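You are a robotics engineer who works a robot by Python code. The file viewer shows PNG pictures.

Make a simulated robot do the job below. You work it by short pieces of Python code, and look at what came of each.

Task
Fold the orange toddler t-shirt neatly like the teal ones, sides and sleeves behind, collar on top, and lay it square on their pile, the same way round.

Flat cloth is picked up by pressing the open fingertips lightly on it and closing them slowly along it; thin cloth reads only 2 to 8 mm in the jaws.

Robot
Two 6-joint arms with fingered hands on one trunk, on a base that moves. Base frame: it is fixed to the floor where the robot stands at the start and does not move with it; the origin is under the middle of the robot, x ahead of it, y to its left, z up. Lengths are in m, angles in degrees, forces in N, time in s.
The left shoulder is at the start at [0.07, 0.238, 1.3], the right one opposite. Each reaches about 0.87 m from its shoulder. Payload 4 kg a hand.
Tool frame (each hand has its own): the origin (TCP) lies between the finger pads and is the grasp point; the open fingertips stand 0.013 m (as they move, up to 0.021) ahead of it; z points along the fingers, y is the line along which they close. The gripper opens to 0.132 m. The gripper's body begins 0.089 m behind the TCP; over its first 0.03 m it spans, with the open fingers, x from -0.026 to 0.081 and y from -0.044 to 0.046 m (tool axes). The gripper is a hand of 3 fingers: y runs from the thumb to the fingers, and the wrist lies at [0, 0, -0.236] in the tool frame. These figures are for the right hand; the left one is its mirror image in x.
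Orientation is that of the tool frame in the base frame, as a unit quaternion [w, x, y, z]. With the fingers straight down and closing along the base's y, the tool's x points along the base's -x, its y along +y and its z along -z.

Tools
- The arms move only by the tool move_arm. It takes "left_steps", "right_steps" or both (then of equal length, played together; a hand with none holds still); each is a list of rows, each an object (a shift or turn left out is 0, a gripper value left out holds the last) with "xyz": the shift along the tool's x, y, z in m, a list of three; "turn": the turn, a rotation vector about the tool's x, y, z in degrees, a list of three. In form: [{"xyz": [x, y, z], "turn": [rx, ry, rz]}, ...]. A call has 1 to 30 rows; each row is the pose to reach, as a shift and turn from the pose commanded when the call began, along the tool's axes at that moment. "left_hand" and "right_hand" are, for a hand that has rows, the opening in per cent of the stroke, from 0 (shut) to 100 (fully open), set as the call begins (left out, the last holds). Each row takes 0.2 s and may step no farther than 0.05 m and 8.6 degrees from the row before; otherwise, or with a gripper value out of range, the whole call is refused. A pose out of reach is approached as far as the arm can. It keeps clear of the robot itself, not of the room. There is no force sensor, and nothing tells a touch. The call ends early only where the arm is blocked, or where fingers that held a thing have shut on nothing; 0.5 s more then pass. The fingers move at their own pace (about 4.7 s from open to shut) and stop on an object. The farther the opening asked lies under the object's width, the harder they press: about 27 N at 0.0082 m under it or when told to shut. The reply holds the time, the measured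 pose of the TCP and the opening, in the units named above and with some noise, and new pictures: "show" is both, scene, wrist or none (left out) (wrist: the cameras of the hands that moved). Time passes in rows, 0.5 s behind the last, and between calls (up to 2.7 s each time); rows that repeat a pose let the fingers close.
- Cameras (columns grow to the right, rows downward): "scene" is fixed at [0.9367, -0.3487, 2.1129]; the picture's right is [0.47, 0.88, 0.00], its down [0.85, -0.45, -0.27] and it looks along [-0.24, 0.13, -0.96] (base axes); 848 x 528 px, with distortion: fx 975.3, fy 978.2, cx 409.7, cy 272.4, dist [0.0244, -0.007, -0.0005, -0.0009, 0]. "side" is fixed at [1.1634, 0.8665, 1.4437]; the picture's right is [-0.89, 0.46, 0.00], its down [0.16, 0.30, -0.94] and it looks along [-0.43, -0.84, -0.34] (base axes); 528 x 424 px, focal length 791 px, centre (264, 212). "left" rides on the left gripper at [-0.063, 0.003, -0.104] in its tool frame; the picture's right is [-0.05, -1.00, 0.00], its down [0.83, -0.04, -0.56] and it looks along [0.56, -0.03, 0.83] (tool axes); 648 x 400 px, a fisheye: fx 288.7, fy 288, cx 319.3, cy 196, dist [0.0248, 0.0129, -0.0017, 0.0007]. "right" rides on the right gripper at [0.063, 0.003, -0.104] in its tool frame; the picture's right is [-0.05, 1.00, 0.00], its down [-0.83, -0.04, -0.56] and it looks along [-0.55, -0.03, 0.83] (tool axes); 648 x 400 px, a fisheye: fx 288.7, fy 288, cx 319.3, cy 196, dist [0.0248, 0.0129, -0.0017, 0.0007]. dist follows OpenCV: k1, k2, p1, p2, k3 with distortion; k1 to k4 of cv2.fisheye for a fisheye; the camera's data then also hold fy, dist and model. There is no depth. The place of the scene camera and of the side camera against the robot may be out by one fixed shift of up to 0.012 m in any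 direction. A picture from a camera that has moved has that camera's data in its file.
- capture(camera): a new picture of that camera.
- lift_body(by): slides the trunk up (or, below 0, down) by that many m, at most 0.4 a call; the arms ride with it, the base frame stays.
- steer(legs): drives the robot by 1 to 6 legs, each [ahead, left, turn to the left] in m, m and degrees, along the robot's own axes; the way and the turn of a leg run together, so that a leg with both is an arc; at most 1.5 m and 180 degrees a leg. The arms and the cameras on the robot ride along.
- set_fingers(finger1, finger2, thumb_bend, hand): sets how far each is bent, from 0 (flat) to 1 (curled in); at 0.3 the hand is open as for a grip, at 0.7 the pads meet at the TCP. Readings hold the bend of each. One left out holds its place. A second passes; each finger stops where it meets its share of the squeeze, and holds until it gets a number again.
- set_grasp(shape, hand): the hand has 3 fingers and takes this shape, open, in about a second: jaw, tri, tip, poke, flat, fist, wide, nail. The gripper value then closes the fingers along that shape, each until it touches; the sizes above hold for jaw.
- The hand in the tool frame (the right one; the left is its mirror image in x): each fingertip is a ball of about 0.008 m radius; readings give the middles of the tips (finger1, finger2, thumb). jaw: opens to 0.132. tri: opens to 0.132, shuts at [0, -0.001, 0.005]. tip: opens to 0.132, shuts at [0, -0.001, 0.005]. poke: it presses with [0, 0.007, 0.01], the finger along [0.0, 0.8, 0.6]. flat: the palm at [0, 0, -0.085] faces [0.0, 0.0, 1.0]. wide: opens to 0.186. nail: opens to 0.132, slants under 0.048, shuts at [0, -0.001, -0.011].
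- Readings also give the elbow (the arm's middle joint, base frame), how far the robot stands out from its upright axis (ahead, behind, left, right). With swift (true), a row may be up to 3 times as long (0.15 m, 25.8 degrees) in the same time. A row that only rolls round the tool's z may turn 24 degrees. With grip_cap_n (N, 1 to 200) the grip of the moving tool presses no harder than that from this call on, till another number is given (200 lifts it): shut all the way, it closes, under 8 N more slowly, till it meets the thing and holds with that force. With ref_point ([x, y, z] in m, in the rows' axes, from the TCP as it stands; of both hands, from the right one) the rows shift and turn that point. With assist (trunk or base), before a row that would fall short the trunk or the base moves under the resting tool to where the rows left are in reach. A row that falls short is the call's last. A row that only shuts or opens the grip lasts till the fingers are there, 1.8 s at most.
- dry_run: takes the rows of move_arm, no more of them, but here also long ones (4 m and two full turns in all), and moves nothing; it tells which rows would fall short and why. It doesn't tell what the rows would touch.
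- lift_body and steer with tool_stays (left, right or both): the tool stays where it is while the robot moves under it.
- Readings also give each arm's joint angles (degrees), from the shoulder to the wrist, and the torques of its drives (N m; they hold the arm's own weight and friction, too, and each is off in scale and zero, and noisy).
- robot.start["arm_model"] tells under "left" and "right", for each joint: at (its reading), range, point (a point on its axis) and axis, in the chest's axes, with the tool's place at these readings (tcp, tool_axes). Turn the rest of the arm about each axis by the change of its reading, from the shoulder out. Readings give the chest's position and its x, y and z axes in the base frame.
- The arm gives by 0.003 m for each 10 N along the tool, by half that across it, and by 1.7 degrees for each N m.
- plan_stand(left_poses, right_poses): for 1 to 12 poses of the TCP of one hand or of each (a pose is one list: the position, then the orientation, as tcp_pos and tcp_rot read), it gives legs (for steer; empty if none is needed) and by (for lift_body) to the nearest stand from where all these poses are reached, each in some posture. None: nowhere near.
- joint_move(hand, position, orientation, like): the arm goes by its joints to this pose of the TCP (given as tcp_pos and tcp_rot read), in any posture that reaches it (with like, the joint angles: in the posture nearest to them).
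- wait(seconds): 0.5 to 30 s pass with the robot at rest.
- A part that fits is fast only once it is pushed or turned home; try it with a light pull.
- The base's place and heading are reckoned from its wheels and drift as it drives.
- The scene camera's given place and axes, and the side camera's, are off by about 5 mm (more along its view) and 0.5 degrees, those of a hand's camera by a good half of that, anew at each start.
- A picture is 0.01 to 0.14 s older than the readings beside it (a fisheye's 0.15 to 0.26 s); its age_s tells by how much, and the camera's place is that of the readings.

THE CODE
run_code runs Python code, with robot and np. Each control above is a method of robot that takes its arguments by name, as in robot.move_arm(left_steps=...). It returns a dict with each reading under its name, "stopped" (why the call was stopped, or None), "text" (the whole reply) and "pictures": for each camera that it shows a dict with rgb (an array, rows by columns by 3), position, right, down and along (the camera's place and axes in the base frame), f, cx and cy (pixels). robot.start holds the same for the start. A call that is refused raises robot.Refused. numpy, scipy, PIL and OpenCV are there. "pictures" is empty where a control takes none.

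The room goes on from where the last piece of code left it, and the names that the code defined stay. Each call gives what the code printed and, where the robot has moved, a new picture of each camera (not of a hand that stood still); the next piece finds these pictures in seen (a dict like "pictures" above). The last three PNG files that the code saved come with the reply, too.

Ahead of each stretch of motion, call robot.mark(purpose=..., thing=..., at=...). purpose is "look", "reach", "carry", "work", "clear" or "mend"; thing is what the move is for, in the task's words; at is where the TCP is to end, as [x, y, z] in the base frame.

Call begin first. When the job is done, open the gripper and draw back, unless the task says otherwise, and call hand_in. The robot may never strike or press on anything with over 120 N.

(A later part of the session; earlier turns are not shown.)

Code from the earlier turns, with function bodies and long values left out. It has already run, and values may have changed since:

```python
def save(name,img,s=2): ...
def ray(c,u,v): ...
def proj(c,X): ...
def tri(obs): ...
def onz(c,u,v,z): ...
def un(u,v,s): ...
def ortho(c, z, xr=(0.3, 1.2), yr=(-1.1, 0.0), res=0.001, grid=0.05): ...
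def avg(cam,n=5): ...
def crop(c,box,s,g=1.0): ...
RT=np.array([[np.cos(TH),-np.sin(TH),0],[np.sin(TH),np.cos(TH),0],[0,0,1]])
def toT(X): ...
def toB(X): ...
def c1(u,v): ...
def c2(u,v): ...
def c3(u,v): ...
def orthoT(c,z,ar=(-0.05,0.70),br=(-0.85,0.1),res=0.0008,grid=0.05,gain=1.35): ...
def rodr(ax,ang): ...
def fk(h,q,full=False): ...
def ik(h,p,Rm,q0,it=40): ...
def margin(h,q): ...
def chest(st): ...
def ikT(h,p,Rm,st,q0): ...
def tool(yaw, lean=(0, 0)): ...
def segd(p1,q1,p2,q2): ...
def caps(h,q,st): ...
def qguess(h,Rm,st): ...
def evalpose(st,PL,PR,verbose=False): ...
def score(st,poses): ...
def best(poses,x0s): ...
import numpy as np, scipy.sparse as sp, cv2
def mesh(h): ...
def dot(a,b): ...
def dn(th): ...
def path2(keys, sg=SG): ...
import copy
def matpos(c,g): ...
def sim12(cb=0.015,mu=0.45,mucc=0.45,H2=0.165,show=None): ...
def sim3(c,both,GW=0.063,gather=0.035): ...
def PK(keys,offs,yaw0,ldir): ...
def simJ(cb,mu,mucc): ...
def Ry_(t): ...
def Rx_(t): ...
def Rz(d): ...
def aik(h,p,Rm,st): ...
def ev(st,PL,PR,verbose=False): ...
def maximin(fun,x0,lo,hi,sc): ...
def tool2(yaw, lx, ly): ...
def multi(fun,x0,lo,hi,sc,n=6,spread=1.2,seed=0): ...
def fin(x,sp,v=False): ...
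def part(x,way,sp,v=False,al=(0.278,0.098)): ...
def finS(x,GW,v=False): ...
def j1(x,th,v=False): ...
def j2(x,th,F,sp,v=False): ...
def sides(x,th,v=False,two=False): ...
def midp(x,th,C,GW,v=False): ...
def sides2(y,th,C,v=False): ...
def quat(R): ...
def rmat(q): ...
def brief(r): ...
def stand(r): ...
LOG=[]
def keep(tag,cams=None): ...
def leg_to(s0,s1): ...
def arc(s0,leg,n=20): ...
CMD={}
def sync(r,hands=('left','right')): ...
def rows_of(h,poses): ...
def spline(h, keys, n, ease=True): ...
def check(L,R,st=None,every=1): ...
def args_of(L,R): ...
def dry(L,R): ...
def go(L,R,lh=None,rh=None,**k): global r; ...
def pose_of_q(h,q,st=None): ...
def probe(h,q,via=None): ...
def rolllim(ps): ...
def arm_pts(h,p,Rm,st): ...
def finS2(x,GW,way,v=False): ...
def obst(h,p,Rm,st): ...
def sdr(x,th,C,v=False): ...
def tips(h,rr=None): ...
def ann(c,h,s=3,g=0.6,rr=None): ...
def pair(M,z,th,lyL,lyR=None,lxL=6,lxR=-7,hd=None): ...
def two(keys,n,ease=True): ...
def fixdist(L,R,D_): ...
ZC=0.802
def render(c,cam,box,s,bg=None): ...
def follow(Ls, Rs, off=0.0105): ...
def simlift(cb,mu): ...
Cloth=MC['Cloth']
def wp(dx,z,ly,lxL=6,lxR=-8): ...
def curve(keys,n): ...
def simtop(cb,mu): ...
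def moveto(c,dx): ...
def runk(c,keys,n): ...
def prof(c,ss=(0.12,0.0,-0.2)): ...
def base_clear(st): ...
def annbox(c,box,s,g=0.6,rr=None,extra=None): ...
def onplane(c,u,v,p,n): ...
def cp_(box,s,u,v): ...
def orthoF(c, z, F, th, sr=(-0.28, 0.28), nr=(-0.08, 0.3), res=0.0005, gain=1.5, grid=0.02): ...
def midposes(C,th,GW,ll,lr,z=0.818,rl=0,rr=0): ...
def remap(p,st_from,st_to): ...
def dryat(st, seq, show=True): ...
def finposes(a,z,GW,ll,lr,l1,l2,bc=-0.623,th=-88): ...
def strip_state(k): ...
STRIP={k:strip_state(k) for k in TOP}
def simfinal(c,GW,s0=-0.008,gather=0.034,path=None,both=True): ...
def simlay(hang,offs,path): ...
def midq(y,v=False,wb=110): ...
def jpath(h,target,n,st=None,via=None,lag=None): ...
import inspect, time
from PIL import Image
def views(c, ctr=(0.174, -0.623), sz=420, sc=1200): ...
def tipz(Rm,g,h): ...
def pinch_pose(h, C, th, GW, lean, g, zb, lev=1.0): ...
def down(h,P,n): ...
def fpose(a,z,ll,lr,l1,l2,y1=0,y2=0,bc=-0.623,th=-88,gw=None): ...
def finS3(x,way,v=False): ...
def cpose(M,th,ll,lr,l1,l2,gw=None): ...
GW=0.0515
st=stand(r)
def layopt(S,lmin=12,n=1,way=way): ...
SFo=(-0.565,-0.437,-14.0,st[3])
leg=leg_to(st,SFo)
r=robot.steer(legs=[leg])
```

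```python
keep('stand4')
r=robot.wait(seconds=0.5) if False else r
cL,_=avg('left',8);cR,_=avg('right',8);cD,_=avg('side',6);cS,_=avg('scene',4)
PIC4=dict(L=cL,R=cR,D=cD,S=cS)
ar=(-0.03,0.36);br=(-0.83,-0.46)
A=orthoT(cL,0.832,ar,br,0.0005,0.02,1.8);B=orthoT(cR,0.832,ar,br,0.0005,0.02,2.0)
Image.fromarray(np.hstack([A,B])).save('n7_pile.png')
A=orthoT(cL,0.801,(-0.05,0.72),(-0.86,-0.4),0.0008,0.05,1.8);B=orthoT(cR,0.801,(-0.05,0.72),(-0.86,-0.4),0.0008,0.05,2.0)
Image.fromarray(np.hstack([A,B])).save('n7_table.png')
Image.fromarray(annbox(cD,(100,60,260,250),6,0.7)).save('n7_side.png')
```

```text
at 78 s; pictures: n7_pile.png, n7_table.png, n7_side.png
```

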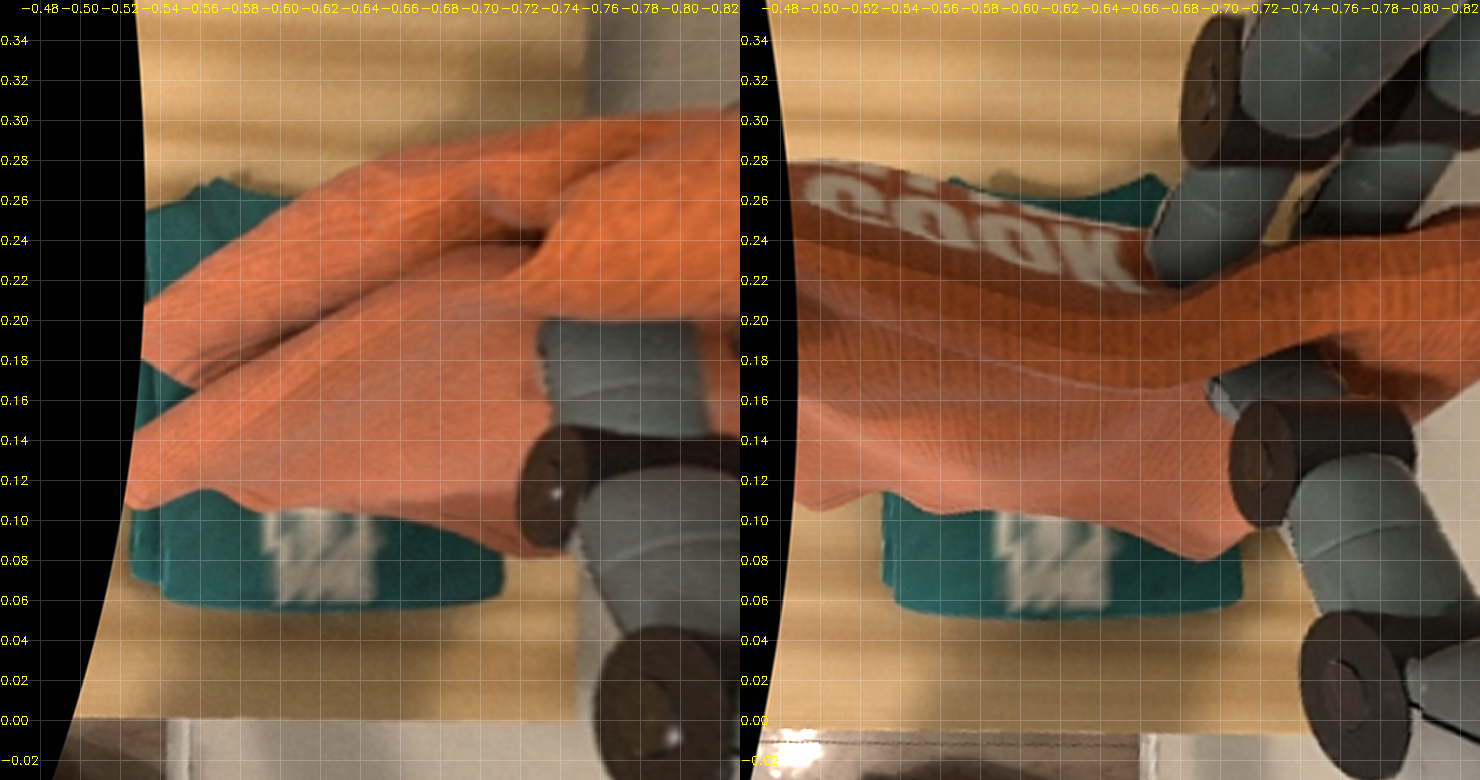

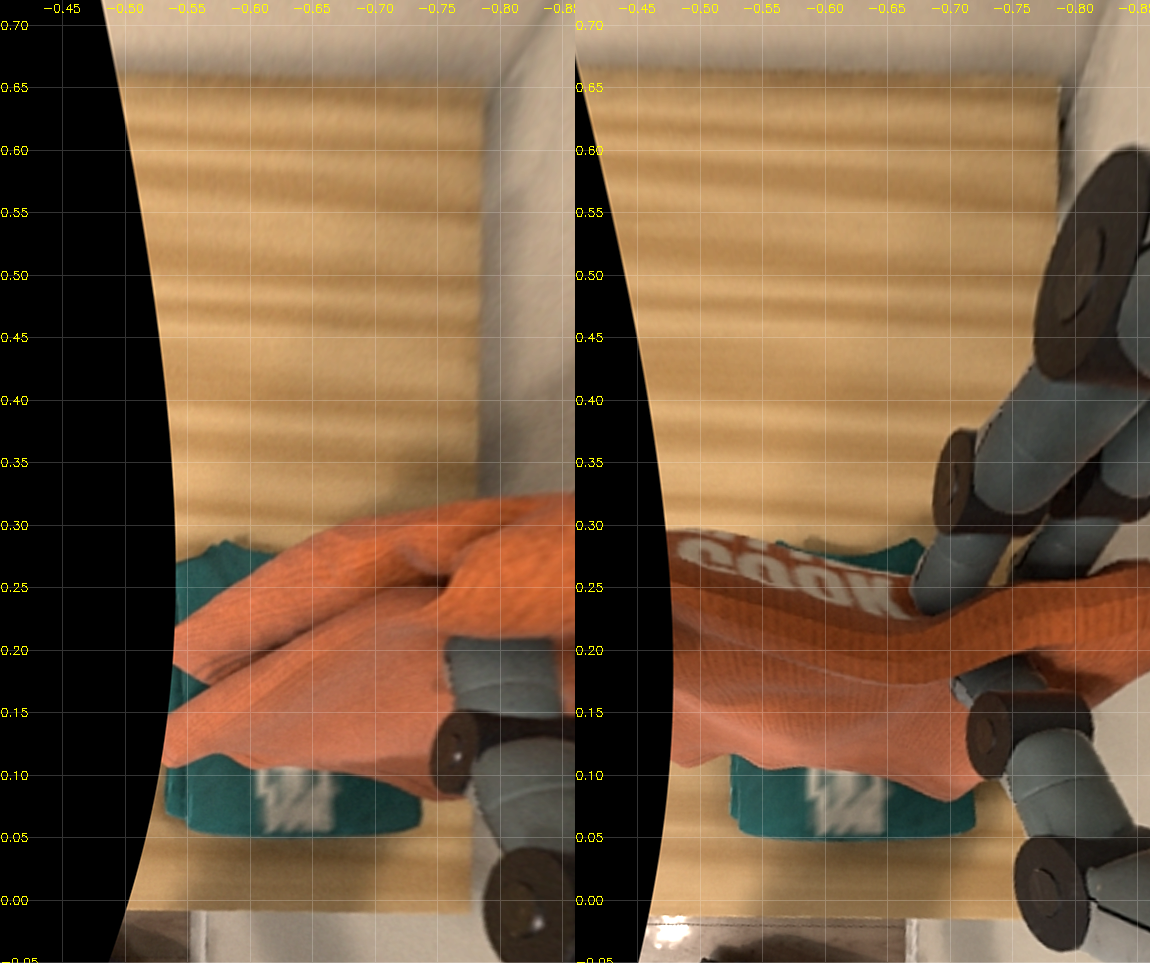

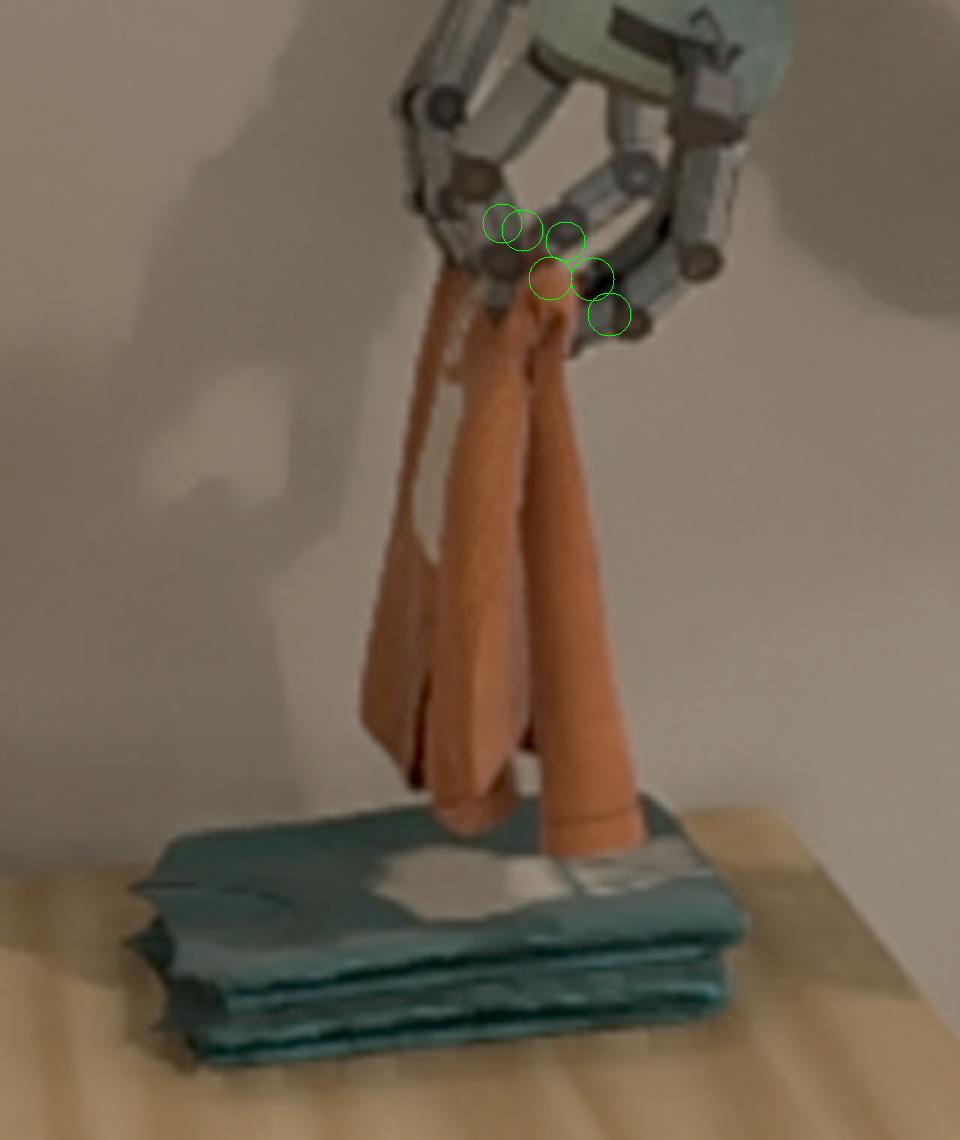

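```python
print([m for m in dir(Cloth) if not m.startswith('__')],ZC)
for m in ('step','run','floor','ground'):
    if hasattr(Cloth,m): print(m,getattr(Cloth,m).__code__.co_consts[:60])
# side camera shifted so that the told fingertips match the picture
cDs=dict(cD);cDs['cx']=cD['cx']-45/6;cDs['cy']=cD['cy']+28/6
def side_pt(u6,v6,b):
    o,d=ray(cDs,100+(u6+.5)/6-.5,60+(v6+.5)/6-.5);o=toT(o);d=d@RT;return o+d*(b-o[1])/d[1]
for nm,u,v,b in (('hem left near',645,845,-0.51),('hem left far',545,855,-0.51),('collar tip L',470,835,-0.545),('shoulder L',480,795,-0.51),('collar tip R',415,790,-0.645),('shoulder R',365,725,-0.685),('hem R',528,750,-0.685),('ridge L',555,265,-0.515)):
    print(nm,side_pt(u,v,b).round(3))
for nm,u,v,b in (('pile near-left top',745,925,-0.538),('pile near-left bottom',725,1015,-0.527),('far-left top',225,985,-0.531),('far-left bottom',205,1065,-0.52),('collar tip L',125,942,-0.567),('collar tip R',133,887,-0.666),('near right',650,795,-0.712)):
    print(nm,side_pt(u,v,b).round(3))
```

```text
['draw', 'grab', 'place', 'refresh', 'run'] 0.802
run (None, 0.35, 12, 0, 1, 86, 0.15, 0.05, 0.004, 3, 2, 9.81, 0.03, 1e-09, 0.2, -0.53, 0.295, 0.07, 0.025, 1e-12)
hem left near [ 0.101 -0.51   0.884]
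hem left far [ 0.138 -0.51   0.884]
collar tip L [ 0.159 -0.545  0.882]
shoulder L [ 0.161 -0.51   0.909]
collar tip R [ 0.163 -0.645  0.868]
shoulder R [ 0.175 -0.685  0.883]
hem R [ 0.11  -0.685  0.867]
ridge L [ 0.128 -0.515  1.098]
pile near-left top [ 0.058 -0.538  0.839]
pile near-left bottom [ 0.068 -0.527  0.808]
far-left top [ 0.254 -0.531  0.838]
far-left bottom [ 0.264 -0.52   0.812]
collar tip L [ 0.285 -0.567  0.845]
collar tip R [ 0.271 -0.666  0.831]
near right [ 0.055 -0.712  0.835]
at 78 s; pictures: none, as the robot has not moved
```

```python
co=Cloth.run.__code__
Cloth.run.__code__=co.replace(co_consts=tuple({0.295:0.264,0.07:0.055,0.025:0.030}.get(v,v) if isinstance(v,float) else v for v in co.co_consts))
H2={k:simfinal(STRIP[k],0.049,s0=-0.011) for k in STRIP}
def sideprof(frames,W_=560,H_=420,sc=1400):
    im=np.full((H_,W_,3),255,np.uint8);f=lambda x:np.c_[W_-40-(x[:,0]-0.0)*sc,H_-10-x[:,2]*sc]
    cv2.rectangle(im,tuple(f(np.array([[0.055,0,0.03]]))[0].astype(int).tolist()),tuple(f(np.array([[0.264,0,0]]))[0].astype(int).tolist()),(0,150,150),1)
    for c in frames:
        for w,lo,hi,col in ((0.05,0,0.224,(220,60,0)),(0.05,-0.224,0,(0,0,220))):
            pts=np.array([matpos(c,np.array([s_,w])) for s_ in np.linspace(lo,hi,30)]);cv2.polylines(im,[(f(pts)*4).astype(np.int32)],False,col,1,cv2.LINE_AA,2)
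    return im
def simlay2(hang,offs,path,T=3.6,nf=6):
    c=copy.deepcopy(hang);K=curve(path,18);kf=lambda a,z,ln:(a,-0.621+(a-0.16)*0.035,z-ZC,-88,ln)
    c.run(1.0,PK([(0,0.28,-0.62,0.28,-88,-45),(1,*kf(*K[0]))],offs,90,'d'));c.run(0.6,PK([(0,*kf(*K[0])),(1,*kf(*K[0]))],offs,90,'d'))
    fr=[copy.deepcopy(c)];m=18//nf
    for j in range(nf):
        c.run(T/nf,PK([(i,*kf(*K[j*m+i])) for i in range(m+1)],offs,90,'d'));fr.append(copy.deepcopy(c))
    c.run(0.5,PK([(0,*kf(*K[-1])),(1,*kf(*K[-1]))],offs,90,'d'));held=copy.deepcopy(c);c.run(0.8);return c,fr,held
PATHS={'A':[(0.267,1.08,-50),(0.262,1.05,-50),(0.177,0.965,-30),(0.117,0.895,-20),(0.085,0.862,-15)],
       'B':[(0.255,1.07,-45),(0.245,1.035,-45),(0.175,0.985,-32),(0.115,0.92,-22),(0.085,0.862,-15)],
       'C':[(0.27,1.07,-50),(0.262,1.02,-50),(0.19,0.975,-32),(0.12,0.91,-22),(0.085,0.862,-15)]}
rows=[];t0=time.time()
for nm,p in PATHS.items():
    row=[]
    for k in H2:
        c,fr,held=simlay2(*H2[k],p)
        row+=[sideprof(fr+[c]),views(c,(0.163,-0.621))[:,:420]]
    rows.append(np.hstack(row));print(nm,time.time()-t0)
Image.fromarray(np.vstack(rows)).save('n8_sim.png')
```

```text
A 13.800231695175171
B 27.632951736450195
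C 41.37536907196045
at 78 s; pictures: n8_sim.png
```

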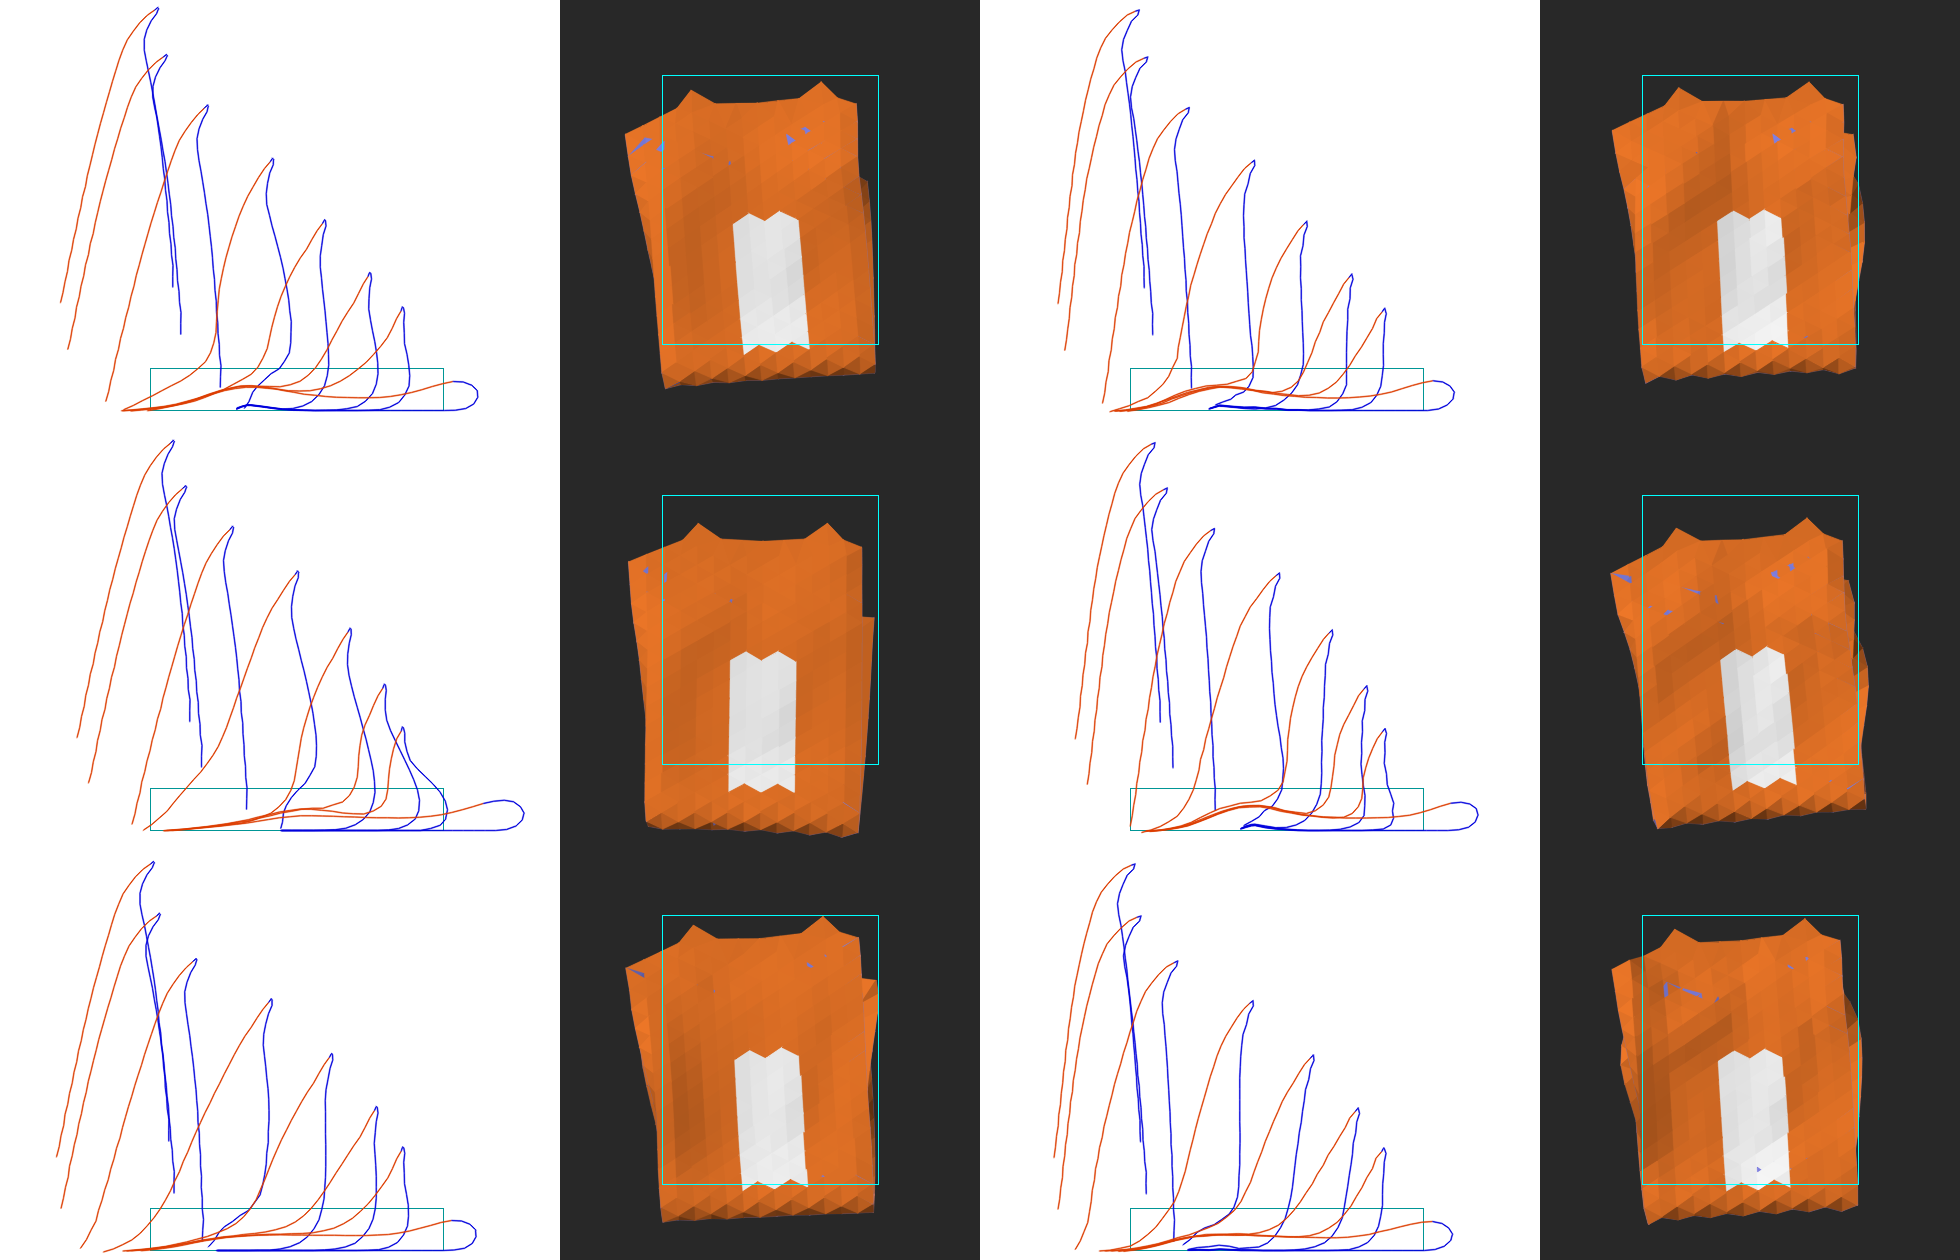

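```python
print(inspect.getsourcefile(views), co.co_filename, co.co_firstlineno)
import linecache
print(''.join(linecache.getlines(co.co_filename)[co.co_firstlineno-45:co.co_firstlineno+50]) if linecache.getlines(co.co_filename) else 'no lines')
import dis,io
b=io.StringIO();dis.dis(co,file=b);t=b.getvalue().split('\n');i=[k for k,l in enumerate(t) if 'pile' in l][0];print('\n'.join(t[i-3:i+70]))
```

```text
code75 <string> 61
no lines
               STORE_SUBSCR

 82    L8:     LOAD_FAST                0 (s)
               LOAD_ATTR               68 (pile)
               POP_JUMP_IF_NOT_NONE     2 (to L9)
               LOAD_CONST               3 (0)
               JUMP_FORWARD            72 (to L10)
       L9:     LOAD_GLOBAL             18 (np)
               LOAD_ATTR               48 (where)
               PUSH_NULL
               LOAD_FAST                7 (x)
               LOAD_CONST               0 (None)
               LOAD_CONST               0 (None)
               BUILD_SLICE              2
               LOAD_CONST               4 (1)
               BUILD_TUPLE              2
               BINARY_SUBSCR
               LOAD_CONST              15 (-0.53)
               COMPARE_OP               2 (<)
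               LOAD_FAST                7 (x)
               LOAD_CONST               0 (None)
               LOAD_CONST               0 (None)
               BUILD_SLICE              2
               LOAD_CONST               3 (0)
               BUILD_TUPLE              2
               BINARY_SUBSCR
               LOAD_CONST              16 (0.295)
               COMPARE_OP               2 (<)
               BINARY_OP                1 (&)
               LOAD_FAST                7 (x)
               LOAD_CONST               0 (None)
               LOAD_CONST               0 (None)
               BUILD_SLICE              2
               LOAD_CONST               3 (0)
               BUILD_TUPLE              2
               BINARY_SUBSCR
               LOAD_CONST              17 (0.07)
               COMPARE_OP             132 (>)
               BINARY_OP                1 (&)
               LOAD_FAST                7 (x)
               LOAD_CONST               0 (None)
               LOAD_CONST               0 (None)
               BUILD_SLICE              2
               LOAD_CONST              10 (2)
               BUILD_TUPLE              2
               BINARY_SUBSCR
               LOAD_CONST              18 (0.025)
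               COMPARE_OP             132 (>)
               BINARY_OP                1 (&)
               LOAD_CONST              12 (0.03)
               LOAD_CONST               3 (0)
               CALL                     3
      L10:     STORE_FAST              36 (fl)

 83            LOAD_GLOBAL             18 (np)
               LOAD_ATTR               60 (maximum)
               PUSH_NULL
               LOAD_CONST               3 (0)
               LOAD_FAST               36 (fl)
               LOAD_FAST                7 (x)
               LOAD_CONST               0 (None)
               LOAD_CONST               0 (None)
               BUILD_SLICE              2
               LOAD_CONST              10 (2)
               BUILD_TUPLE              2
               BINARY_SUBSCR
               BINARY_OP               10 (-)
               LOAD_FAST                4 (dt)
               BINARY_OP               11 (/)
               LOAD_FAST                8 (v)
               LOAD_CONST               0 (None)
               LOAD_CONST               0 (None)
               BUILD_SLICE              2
at 78 s; pictures: none, as the robot has not moved
```

```python
Cloth.run.__code__=co.replace(co_consts=tuple({0.295:0.272,0.07:0.055}.get(v,v) if isinstance(v,float) else v for v in co.co_consts))
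PATHS={'A':[(0.267,1.08,-50),(0.262,1.05,-50),(0.177,0.965,-30),(0.117,0.895,-20),(0.085,0.858,-15)],
       'B':[(0.265,1.07,-45),(0.258,1.035,-45),(0.185,0.975,-32),(0.125,0.91,-22),(0.085,0.858,-15)],
       'C':[(0.28,1.07,-50),(0.272,1.035,-50),(0.195,0.975,-32),(0.125,0.905,-22),(0.085,0.858,-15)]}
rows=[];t0=time.time()
for nm,p in PATHS.items():
    row=[]
    for k in H2:
        c,fr,held=simlay2(*H2[k],p)
        row+=[sideprof(fr+[c]),views(c,(0.163,-0.621))[:,:420]]
    rows.append(np.hstack(row));print(nm,time.time()-t0)
Image.fromarray(np.vstack(rows)).save('n9_sim.png')
```

```text
A 13.592298984527588
B 26.625065326690674
C 40.115503549575806
at 78 s; pictures: n9_sim.png
```

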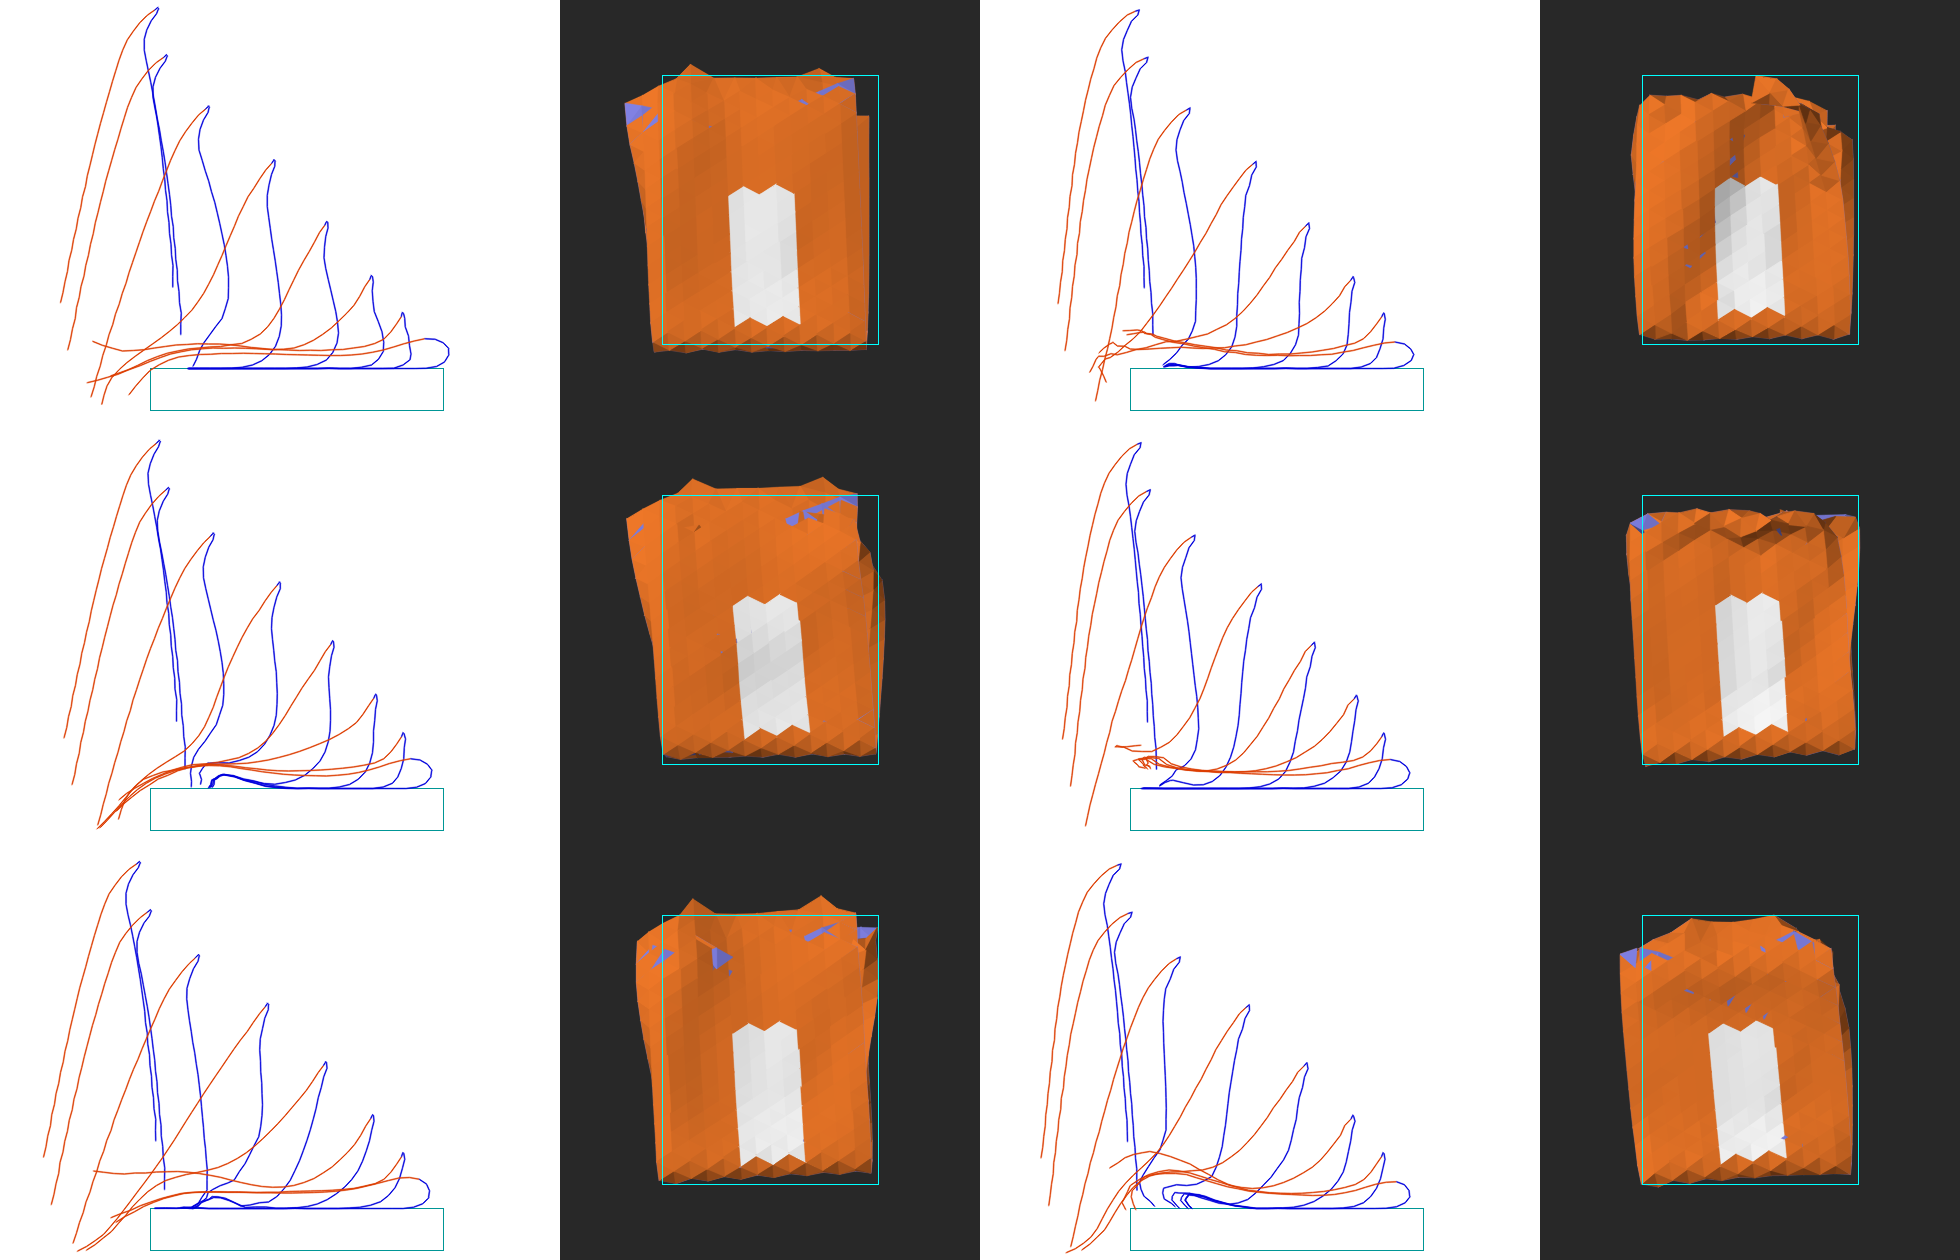

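```python
st=stand(r)
for nm,c in (('L',cL),('R',cR)): print(nm,toT(c['position']).round(3))
for z in (0.875,):
    ar=(0.04,0.24);br=(-0.78,-0.46)
    A=orthoT(cL,z,ar,br,0.0004,0.02,1.8);B=orthoT(cR,z,ar,br,0.0004,0.02,2.0)
    C=orthoT(cS,z,(0.052,0.252),br,0.0004,0.02,1.5)
    Image.fromarray(np.vstack([A,B,C])).save('n10_hem.png')
BC=-0.621
def fp(a,z,ll,lr,l1,l2,y1=0,y2=0,db=0,gw=None):
    d,n=dn(-88);M=np.array([a,BC+db+(a-0.163)*0.035,z]);g=gw or GW
    return (M-g*n,tool2(270-88+y1,-ll,l1)),(M+g*n,tool2(90-88+y2,-lr,-l2))
for a,z in ((0.25,1.06),(0.27,1.06),(0.27,1.035),(0.19,0.98),(0.12,0.905),(0.085,0.858)):
  for lm in ((35,45),(40,55),(50,62)) if a>0.2 else ((20,30),(25,40)) if a>0.15 else ((15,15),(20,20),(10,15)):
    f=lambda y:ev(st,*fp(a,z,y[0],y[1],lm[0],lm[1],y[2],y[3]))
    s,y=multi(f,[18,5,0,0],[8,-3,-8,-8],[26,16,8,8],[3,3,3,3],n=2);print(a,z,lm,round(s,1),y.round(1),end='');ev(st,*fp(a,z,y[0],y[1],lm[0],lm[1],y[2],y[3]),True)
```

```text
L [ 0.097 -0.452  1.151]
R [ 0.085 -0.608  1.187]
0.25 1.06 (35, 45) -9.5 [18.   7.4 -0.  -8. ]  L [  67.  -11.   41.   -3.  -69. -159.] R [ 81. -16.  11.   2. -47.   1.] jm -9.5 arm 0.008 wall 0.041 base 0.072
0.25 1.06 (40, 55) 4.4 [21.2  6.9 -2.1 -8. ]  L [  61.  -11.   50.    0.  -68. -165.] R [ 66. -17.  33.  -2. -45.  -1.] jm 4.4 arm 0.018 wall 0.041 base 0.072
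0.25 1.06 (50, 62) 6.8 [26.  -2.6  3.1  8. ]  L [  52.  -12.   62.   -4.  -59. -165.] R [ 60. -15.  41.   8. -41. -18.] jm 6.8 arm 0.027 wall 0.034 base 0.072
0.27 1.06 (35, 45) -21.5 [18.   7.5 -0.  -8. ]  L [  76.  -10.   23.   -1.  -61. -159.] R [ 81. -16.  11.   2. -47.   2.] jm -21.5 arm 0.008 wall 0.041 base 0.072
0.27 1.06 (40, 55) -7.5 [18.   6.9 -0.  -8. ]  L [  68.  -11.   37.   -4.  -62. -160.] R [ 78. -16.  11.   0. -34.   1.] jm -7.5 arm 0.010 wall 0.041 base 0.072
0.27 1.06 (50, 62) -0.6 [18.   6.6  0.  -8. ]  L [  58.  -13.   51.  -11.  -57. -161.] R [ 69. -16.  23.  -2. -31.  -1.] jm -0.6 arm 0.006 wall 0.041 base 0.072
0.27 1.035 (35, 45) -22.7 [18.   7.3 -0.  -8. ]  L [  75.  -10.   21.   -1.  -57. -159.] R [ 79. -16.  11.   1. -45.   2.] jm -22.7 arm 0.008 wall 0.041 base 0.072
0.27 1.035 (40, 55) -9.4 [18.   6.8 -0.  -8. ]  L [  66.  -11.   36.   -5.  -59. -160.] R [ 75. -16.  11.  -1. -32.   1.] jm -9.4 arm 0.009 wall 0.041 base 0.072
0.27 1.035 (50, 62) -3.1 [18.   6.5 -0.  -8. ]  L [  56.  -13.   49.  -11.  -54. -161.] R [ 73. -16.  11.  -1. -22.  -0.] jm -3.1 arm 0.006 wall 0.041 base 0.072
0.19 0.98 (20, 30) -5.0 [18.   7.7 -0.  -8. ]  L [  61.  -12.   42.    2.  -79. -156.] R [ 77. -15.  11.   3. -58.   1.] jm -5.0 arm 0.011 wall 0.037 base 0.072
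0.19 0.98 (25, 40) 6.6 [24.3  0.9  3.5  5.5]  L [  53.  -12.   56.    3.  -76. -157.] R [ 58. -15.  42.   2. -62. -14.] jm 6.6 arm 0.028 wall 0.033 base 0.072
0.12 0.905 (15, 15) -2.3 [18.   8.1 -0.  -8. ]  L [  45.  -15.   59.   -1.  -84. -156.] R [ 69. -14.  17.   3. -71.   1.] jm -2.3 arm 0.014 wall 0.028 base 0.072
0.12 0.905 (20, 20) 5.8 [26.   2.7 -5.5  6.1]  L [  40.  -12.   66.   10.  -80. -166.] R [ 59. -15.  35.  -1. -76. -13.] jm 5.8 arm 0.031 wall 0.032 base 0.072
0.12 0.905 (10, 15) -2.3 [18.   8.1 -0.  -8. ]  L [  50.  -14.   52.    3.  -85. -154.] R [ 69. -14.  17.   3. -71.   1.] jm -2.3 arm 0.014 wall 0.028 base 0.072
0.085 0.858 (15, 15) 3.6 [26.   6.1 -8.   7.9]  L [  36.  -12.   65.   11.  -80. -168.] R [ 55. -13.  36.   3. -78. -17.] jm 3.6 arm 0.038 wall 0.018 base 0.072
0.085 0.858 (20, 20) 0.2 [26.   6.4 -8.   8. ]  L [  32.  -13.   70.    9.  -77. -170.] R [ 48. -13.  47.   4. -78. -19.] jm 0.2 arm 0.041 wall 0.013 base 0.072
0.085 0.858 (10, 15) 6.4 [26.   2.5 -6.6  8. ]  L [  40.  -12.   59.   13.  -83. -165.] R [ 53. -14.  39.  -2. -78. -16.] jm 6.4 arm 0.032 wall 0.032 base 0.072
at 78 s; pictures: n10_hem.png
```

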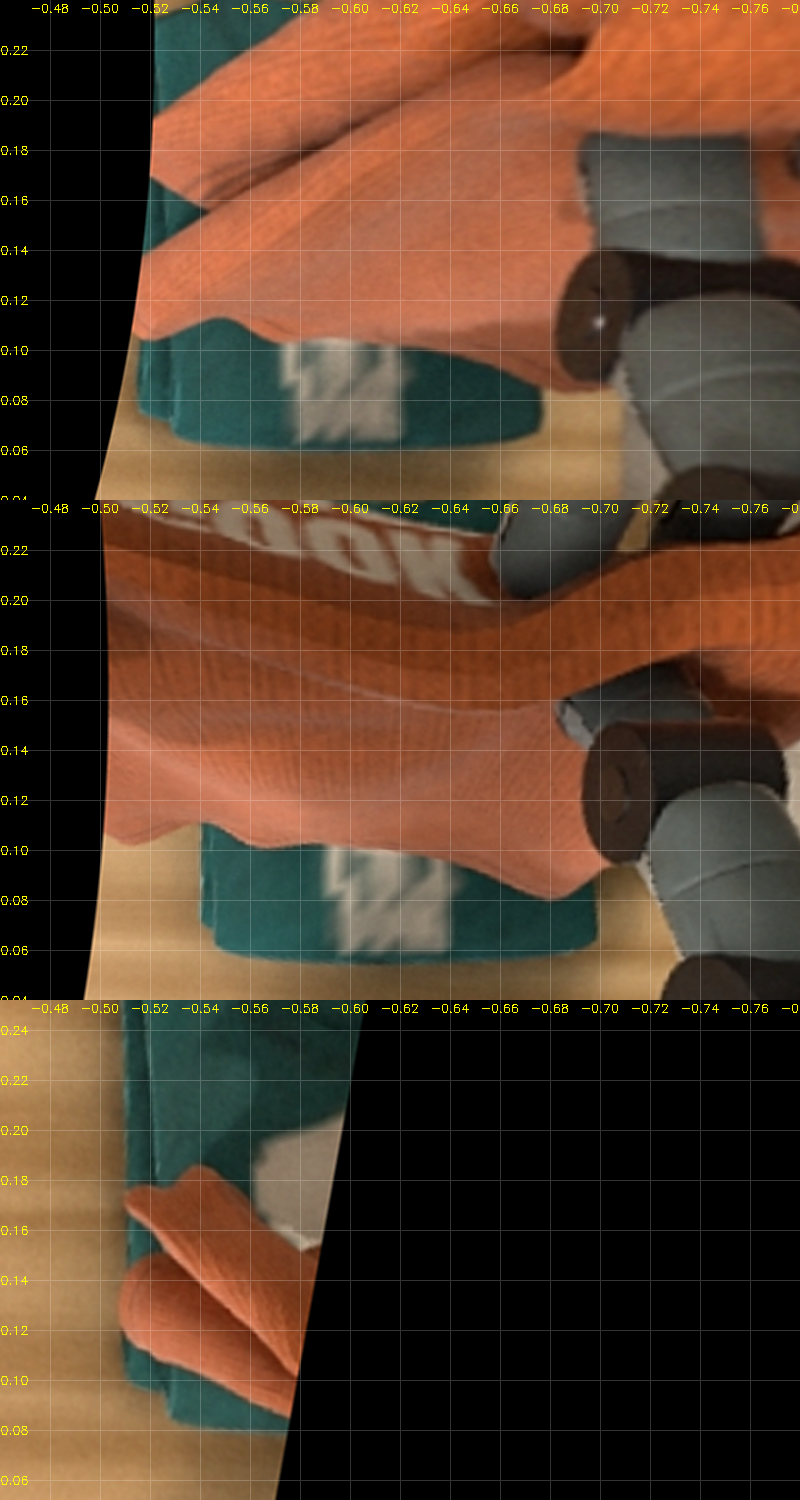

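```python
BC=-0.620
WAY=[(0.266,1.052),(0.258,1.025),(0.185,0.965),(0.125,0.902),(0.082,0.860)]
def wopt(a,z,x0,lo,hi):
    f=lambda y:ev(st,*fp(a,z,*y))
    return multi(f,x0,lo,hi,[3,3,5,5,3,3],n=3)
G=[([22,5,45,62,0,0],[15,0,30,50,-6,-6],[25,10,52,68,6,6]),
   ([22,5,42,60,0,0],[15,0,30,50,-6,-6],[25,10,50,66,6,6]),
   ([23,4,28,42,0,0],[15,0,20,30,-6,-6],[25,10,35,48,6,6]),
   ([24,4,18,25,0,0],[15,0,14,15,-6,-6],[25,10,25,30,6,6]),
   ([24,4,12,17,0,0],[15,0,11,15,-6,-6],[25,10,25,30,6,6])]
YS=[]
for (a,z),g in zip(WAY,G):
    s,y=wopt(a,z,*g);YS.append(y);print(a,z,round(s,1),y.round(1),end='');ev(st,*fp(a,z,*y),True)
```

```text
0.266 1.052 4.7 [22.   4.9 45.  68.  -0.  -6. ]  L [  59.  -11.   49.   -2.  -60. -164.] R [ 61. -17.  34.  -2. -27.  -5.] jm 4.7 arm 0.024 wall 0.041 base 0.072
0.258 1.025 4.9 [22.   5.9 42.  66.  -0.  -6. ]  L [  58.  -11.   48.   -1.  -60. -164.] R [ 58. -16.  34.   1. -28.  -8.] jm 4.9 arm 0.027 wall 0.041 base 0.072
0.185 0.965 7.1 [25.   1.5 25.9 36.7 -0.2  4.4]  L [  51.  -11.   57.    6.  -75. -162.] R [ 60. -15.  37.   1. -62. -12.] jm 7.1 arm 0.028 wall 0.036 base 0.072
0.125 0.902 6.9 [25.   3.9 14.  21.8 -2.4  1.3]  L [  45.  -11.   58.   10.  -82. -161.] R [ 57. -15.  37.  -1. -74.  -9.] jm 6.9 arm 0.027 wall 0.034 base 0.072
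0.082 0.86 4.4 [25.   3.7 11.  19.1 -6.   5.3]  L [  38.  -12.   62.   11.  -83. -164.] R [ 47. -14.  49.  -2. -79. -15.] jm 4.4 arm 0.032 wall 0.029 base 0.072
at 78 s; pictures: none, as the robot has not moved
```

```python
F0=(0.266,1.052,20,7,46,67,0,-3)
Fm=(0.205,1.076,19.5,9,34,47,0,-1)
P0=fp(*F0);Pm=fp(*Fm,db=0.008)
L=spline('left',[(0.52,*Pm[0]),(1,*P0[0])],10);R=spline('right',[(0.52,*Pm[1]),(1,*P0[1])],10)
check(L,R,every=2);x=dry(L,R)
KEYS=[F0,(0.258,1.025,20,7,43,65,0,-3),(0.185,0.965,21,6,26,40,0,0),(0.125,0.902,22,6,16,24,-2,2),(0.082,0.860,24,5,11,18,-5,4)]
K=curve(KEYS,16)[1:];PP=[fp(*k) for k in K]
print([round(ev(st,*p).min(),1) for p in PP])
dry(L+[p[0] for p in PP],R+[p[1] for p in PP]);
```

```text
L [  56.  -14.   72.   -0. -102. -158.] R [ 67. -15.  49.   8. -93.  -3.] jm 7.5 arm 0.025 wall 0.030 base 0.072
  L [  56.  -14.   68.   -2.  -94. -159.] R [ 64. -15.  50.   7. -83.  -7.] jm 8.0 arm 0.025 wall 0.027 base 0.072
  L [  58.  -13.   63.   -4.  -83. -160.] R [ 62. -15.  50.   7. -68. -10.] jm 7.7 arm 0.025 wall 0.027 base 0.072
  L [  58.  -13.   57.   -5.  -72. -161.] R [ 60. -15.  45.   8. -50. -13.] jm 7.2 arm 0.026 wall 0.030 base 0.072
  L [  59.  -12.   51.   -5.  -63. -162.] R [ 61. -15.  36.  11. -34. -16.] jm 6.0 arm 0.027 wall 0.035 base 0.072
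  L [  59.  -12.   49.   -5.  -60. -163.] R [ 62. -15.  31.  12. -29. -18.] jm 3.3 arm 0.027 wall 0.036 base 0.072
left max step 0.019 m 3.4 deg
right max step 0.019 m 6.1 deg
worst 3.3
every row is in reach
left fingertips at the last pose, as now bent (base frame): [[0.661, -0.717, 1.039], [0.656, -0.739, 1.047], [0.671, -0.73, 1.058]]
right fingertips at the last pose, as now bent (base frame): [[0.654, -0.817, 1.056], [0.651, -0.841, 1.059], [0.643, -0.827, 1.039]]
[np.float64(3.1), np.float64(3.3), np.float64(4.5), np.float64(6.8), np.float64(6.5), np.float64(6.1), np.float64(5.7), np.float64(5.4), np.float64(5.2), np.float64(5.1), np.float64(4.9), np.float64(4.8), np.float64(4.8), np.float64(4.4), np.float64(3.9), np.float64(3.4)]
every row is in reach
left fingertips at the last pose, as now bent (base frame): [[0.473, -0.686, 0.849], [0.47, -0.709, 0.858], [0.49, -0.702, 0.858]]
right fingertips at the last pose, as now bent (base frame): [[0.471, -0.786, 0.857], [0.472, -0.811, 0.857], [0.451, -0.797, 0.853]]
at 78 s; pictures: scene, side
```

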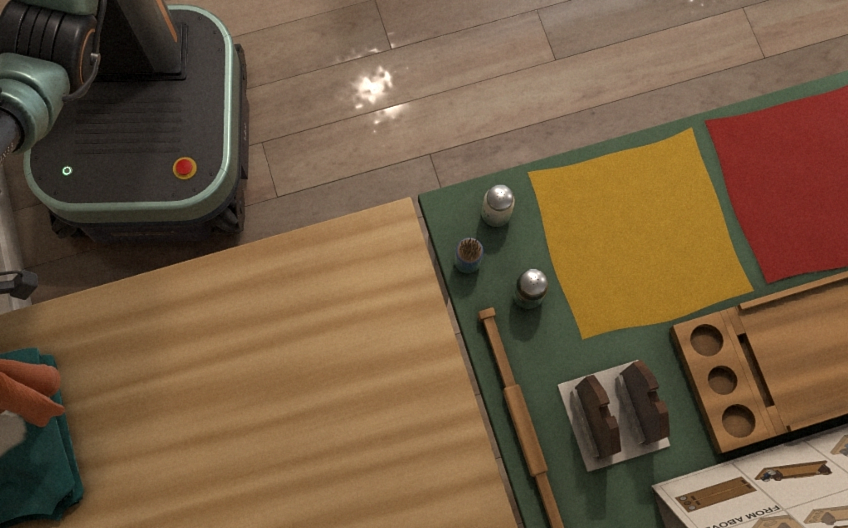

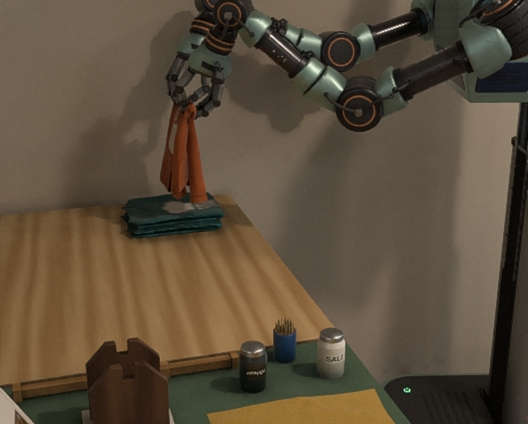

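```python
F0=(0.266,1.06,20,7,46,66,0,-3)
Fm=(0.205,1.078,19.5,9,34,47,0,-1)
P0=fp(*F0);Pm=fp(*Fm,db=0.008)
L=spline('left',[(0.52,*Pm[0]),(1,*P0[0])],10);R=spline('right',[(0.52,*Pm[1]),(1,*P0[1])],10)
check(L,R,every=0);x=dry(L,R)
if 'every row is in reach' in x['text']: go(L,R)
```

```text
left max step 0.019 m 3.4 deg
right max step 0.019 m 6.0 deg
worst 3.7
every row is in reach
left fingertips at the last pose, as now bent (base frame): [[0.661, -0.717, 1.047], [0.656, -0.739, 1.055], [0.671, -0.73, 1.066]]
right fingertips at the last pose, as now bent (base frame): [[0.654, -0.817, 1.064], [0.651, -0.841, 1.066], [0.642, -0.827, 1.047]]
left cmd [ 0.2642 -0.5649  1.06  ] err mm [ 0.4 -0.8 -0.1] rot err [-0.12 -0.03 -0.34]
right cmd [ 0.2678 -0.6679  1.06  ] err mm [-0.1  0.2  1.1] rot err [ 0.07 -0.12 -0.  ]
t 81.5 stopped None
left T [ 0.2647 -0.5657  1.0599] gap 0.0009 q [57.9, -11.9, 0.0, 54.2, -5.7, -63.1, -162.8] 
    tq [17.78, -1.81, 0.26, 6.96, -0.09, 0.5, -0.13] tips [[-0.0127, 0.0091, 0.0033], [0.0129, 0.0061, 0.0067], [-0.0001, -0.0118, 0.0048]] bend [0.7, 0.7, 0.69]
right T [ 0.2677 -0.6677  1.0611] gap 0.0026 q [59.9, -15.7, 0.0, 38.7, 8.6, -34.6, -14.8] 
    tq [20.09, -2.37, 0.25, 6.62, 0.06, 0.94, 0.05] tips [[0.0116, 0.007, 0.0073], [-0.0128, 0.0093, 0.0043], [0.0004, -0.0131, 0.0033]] bend [0.7, 0.69, 0.68]
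stand [ -0.566  -0.431 -15.877   1.266] out [0.89, 0.27, 0.3, 0.3]
at 81 s; pictures: scene, right, left, side
```

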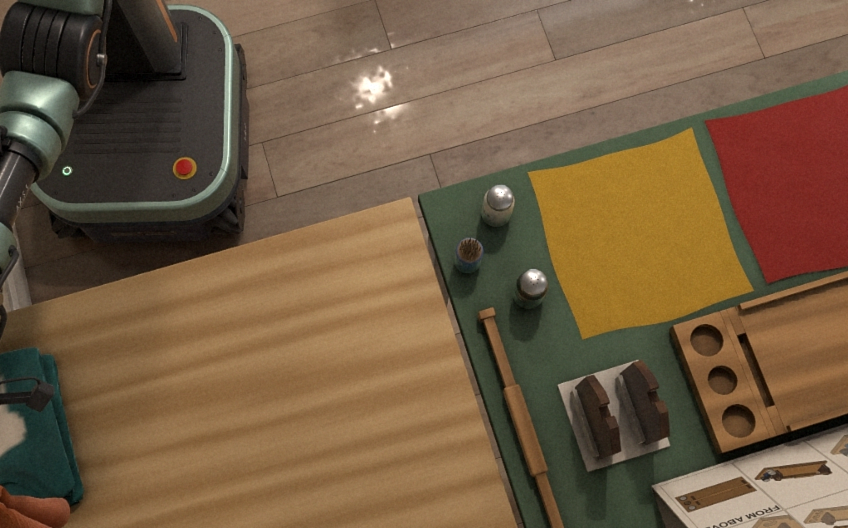

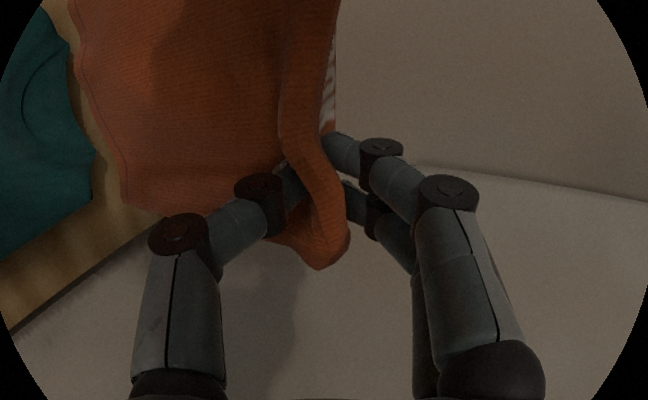

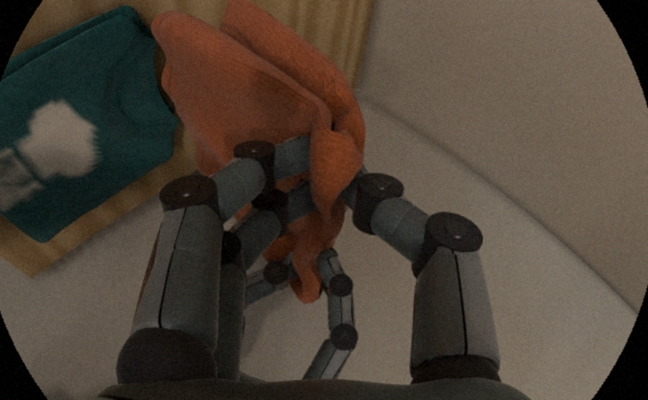

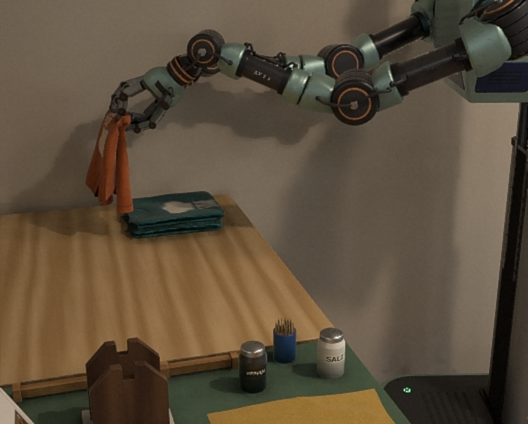

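```python
keep('far')
cL,_=avg('left',8);cR,_=avg('right',8);cD,_=avg('side',6);cS,_=avg('scene',4)
PIC5=dict(L=cL,R=cR,D=cD,S=cS)
for nm,c in (('L',cL),('R',cR)): print(nm,toT(c['position']).round(3))
ar=(0.02,0.36);br=(-0.78,-0.46)
A=orthoT(cL,0.835,ar,br,0.0005,0.02,2.2);B=orthoT(cR,0.835,ar,br,0.0005,0.02,2.4)
A2=orthoT(cL,0.868,ar,br,0.0005,0.02,2.2);B2=orthoT(cR,0.868,ar,br,0.0005,0.02,2.4)
Image.fromarray(np.vstack([np.hstack([A,B]),np.hstack([A2,B2])])).save('n11_pile.png')
Image.fromarray(annbox(cD,(70,70,240,250),6,0.7)).save('n11_side.png')
Image.fromarray(crop(cS,(0,330,130,528),5,0.6)).save('n11_scene.png')
```

```text
L [ 0.203 -0.474  1.109]
R [ 0.168 -0.616  1.109]
at 83 s; pictures: n11_pile.png, n11_side.png, n11_scene.png
```

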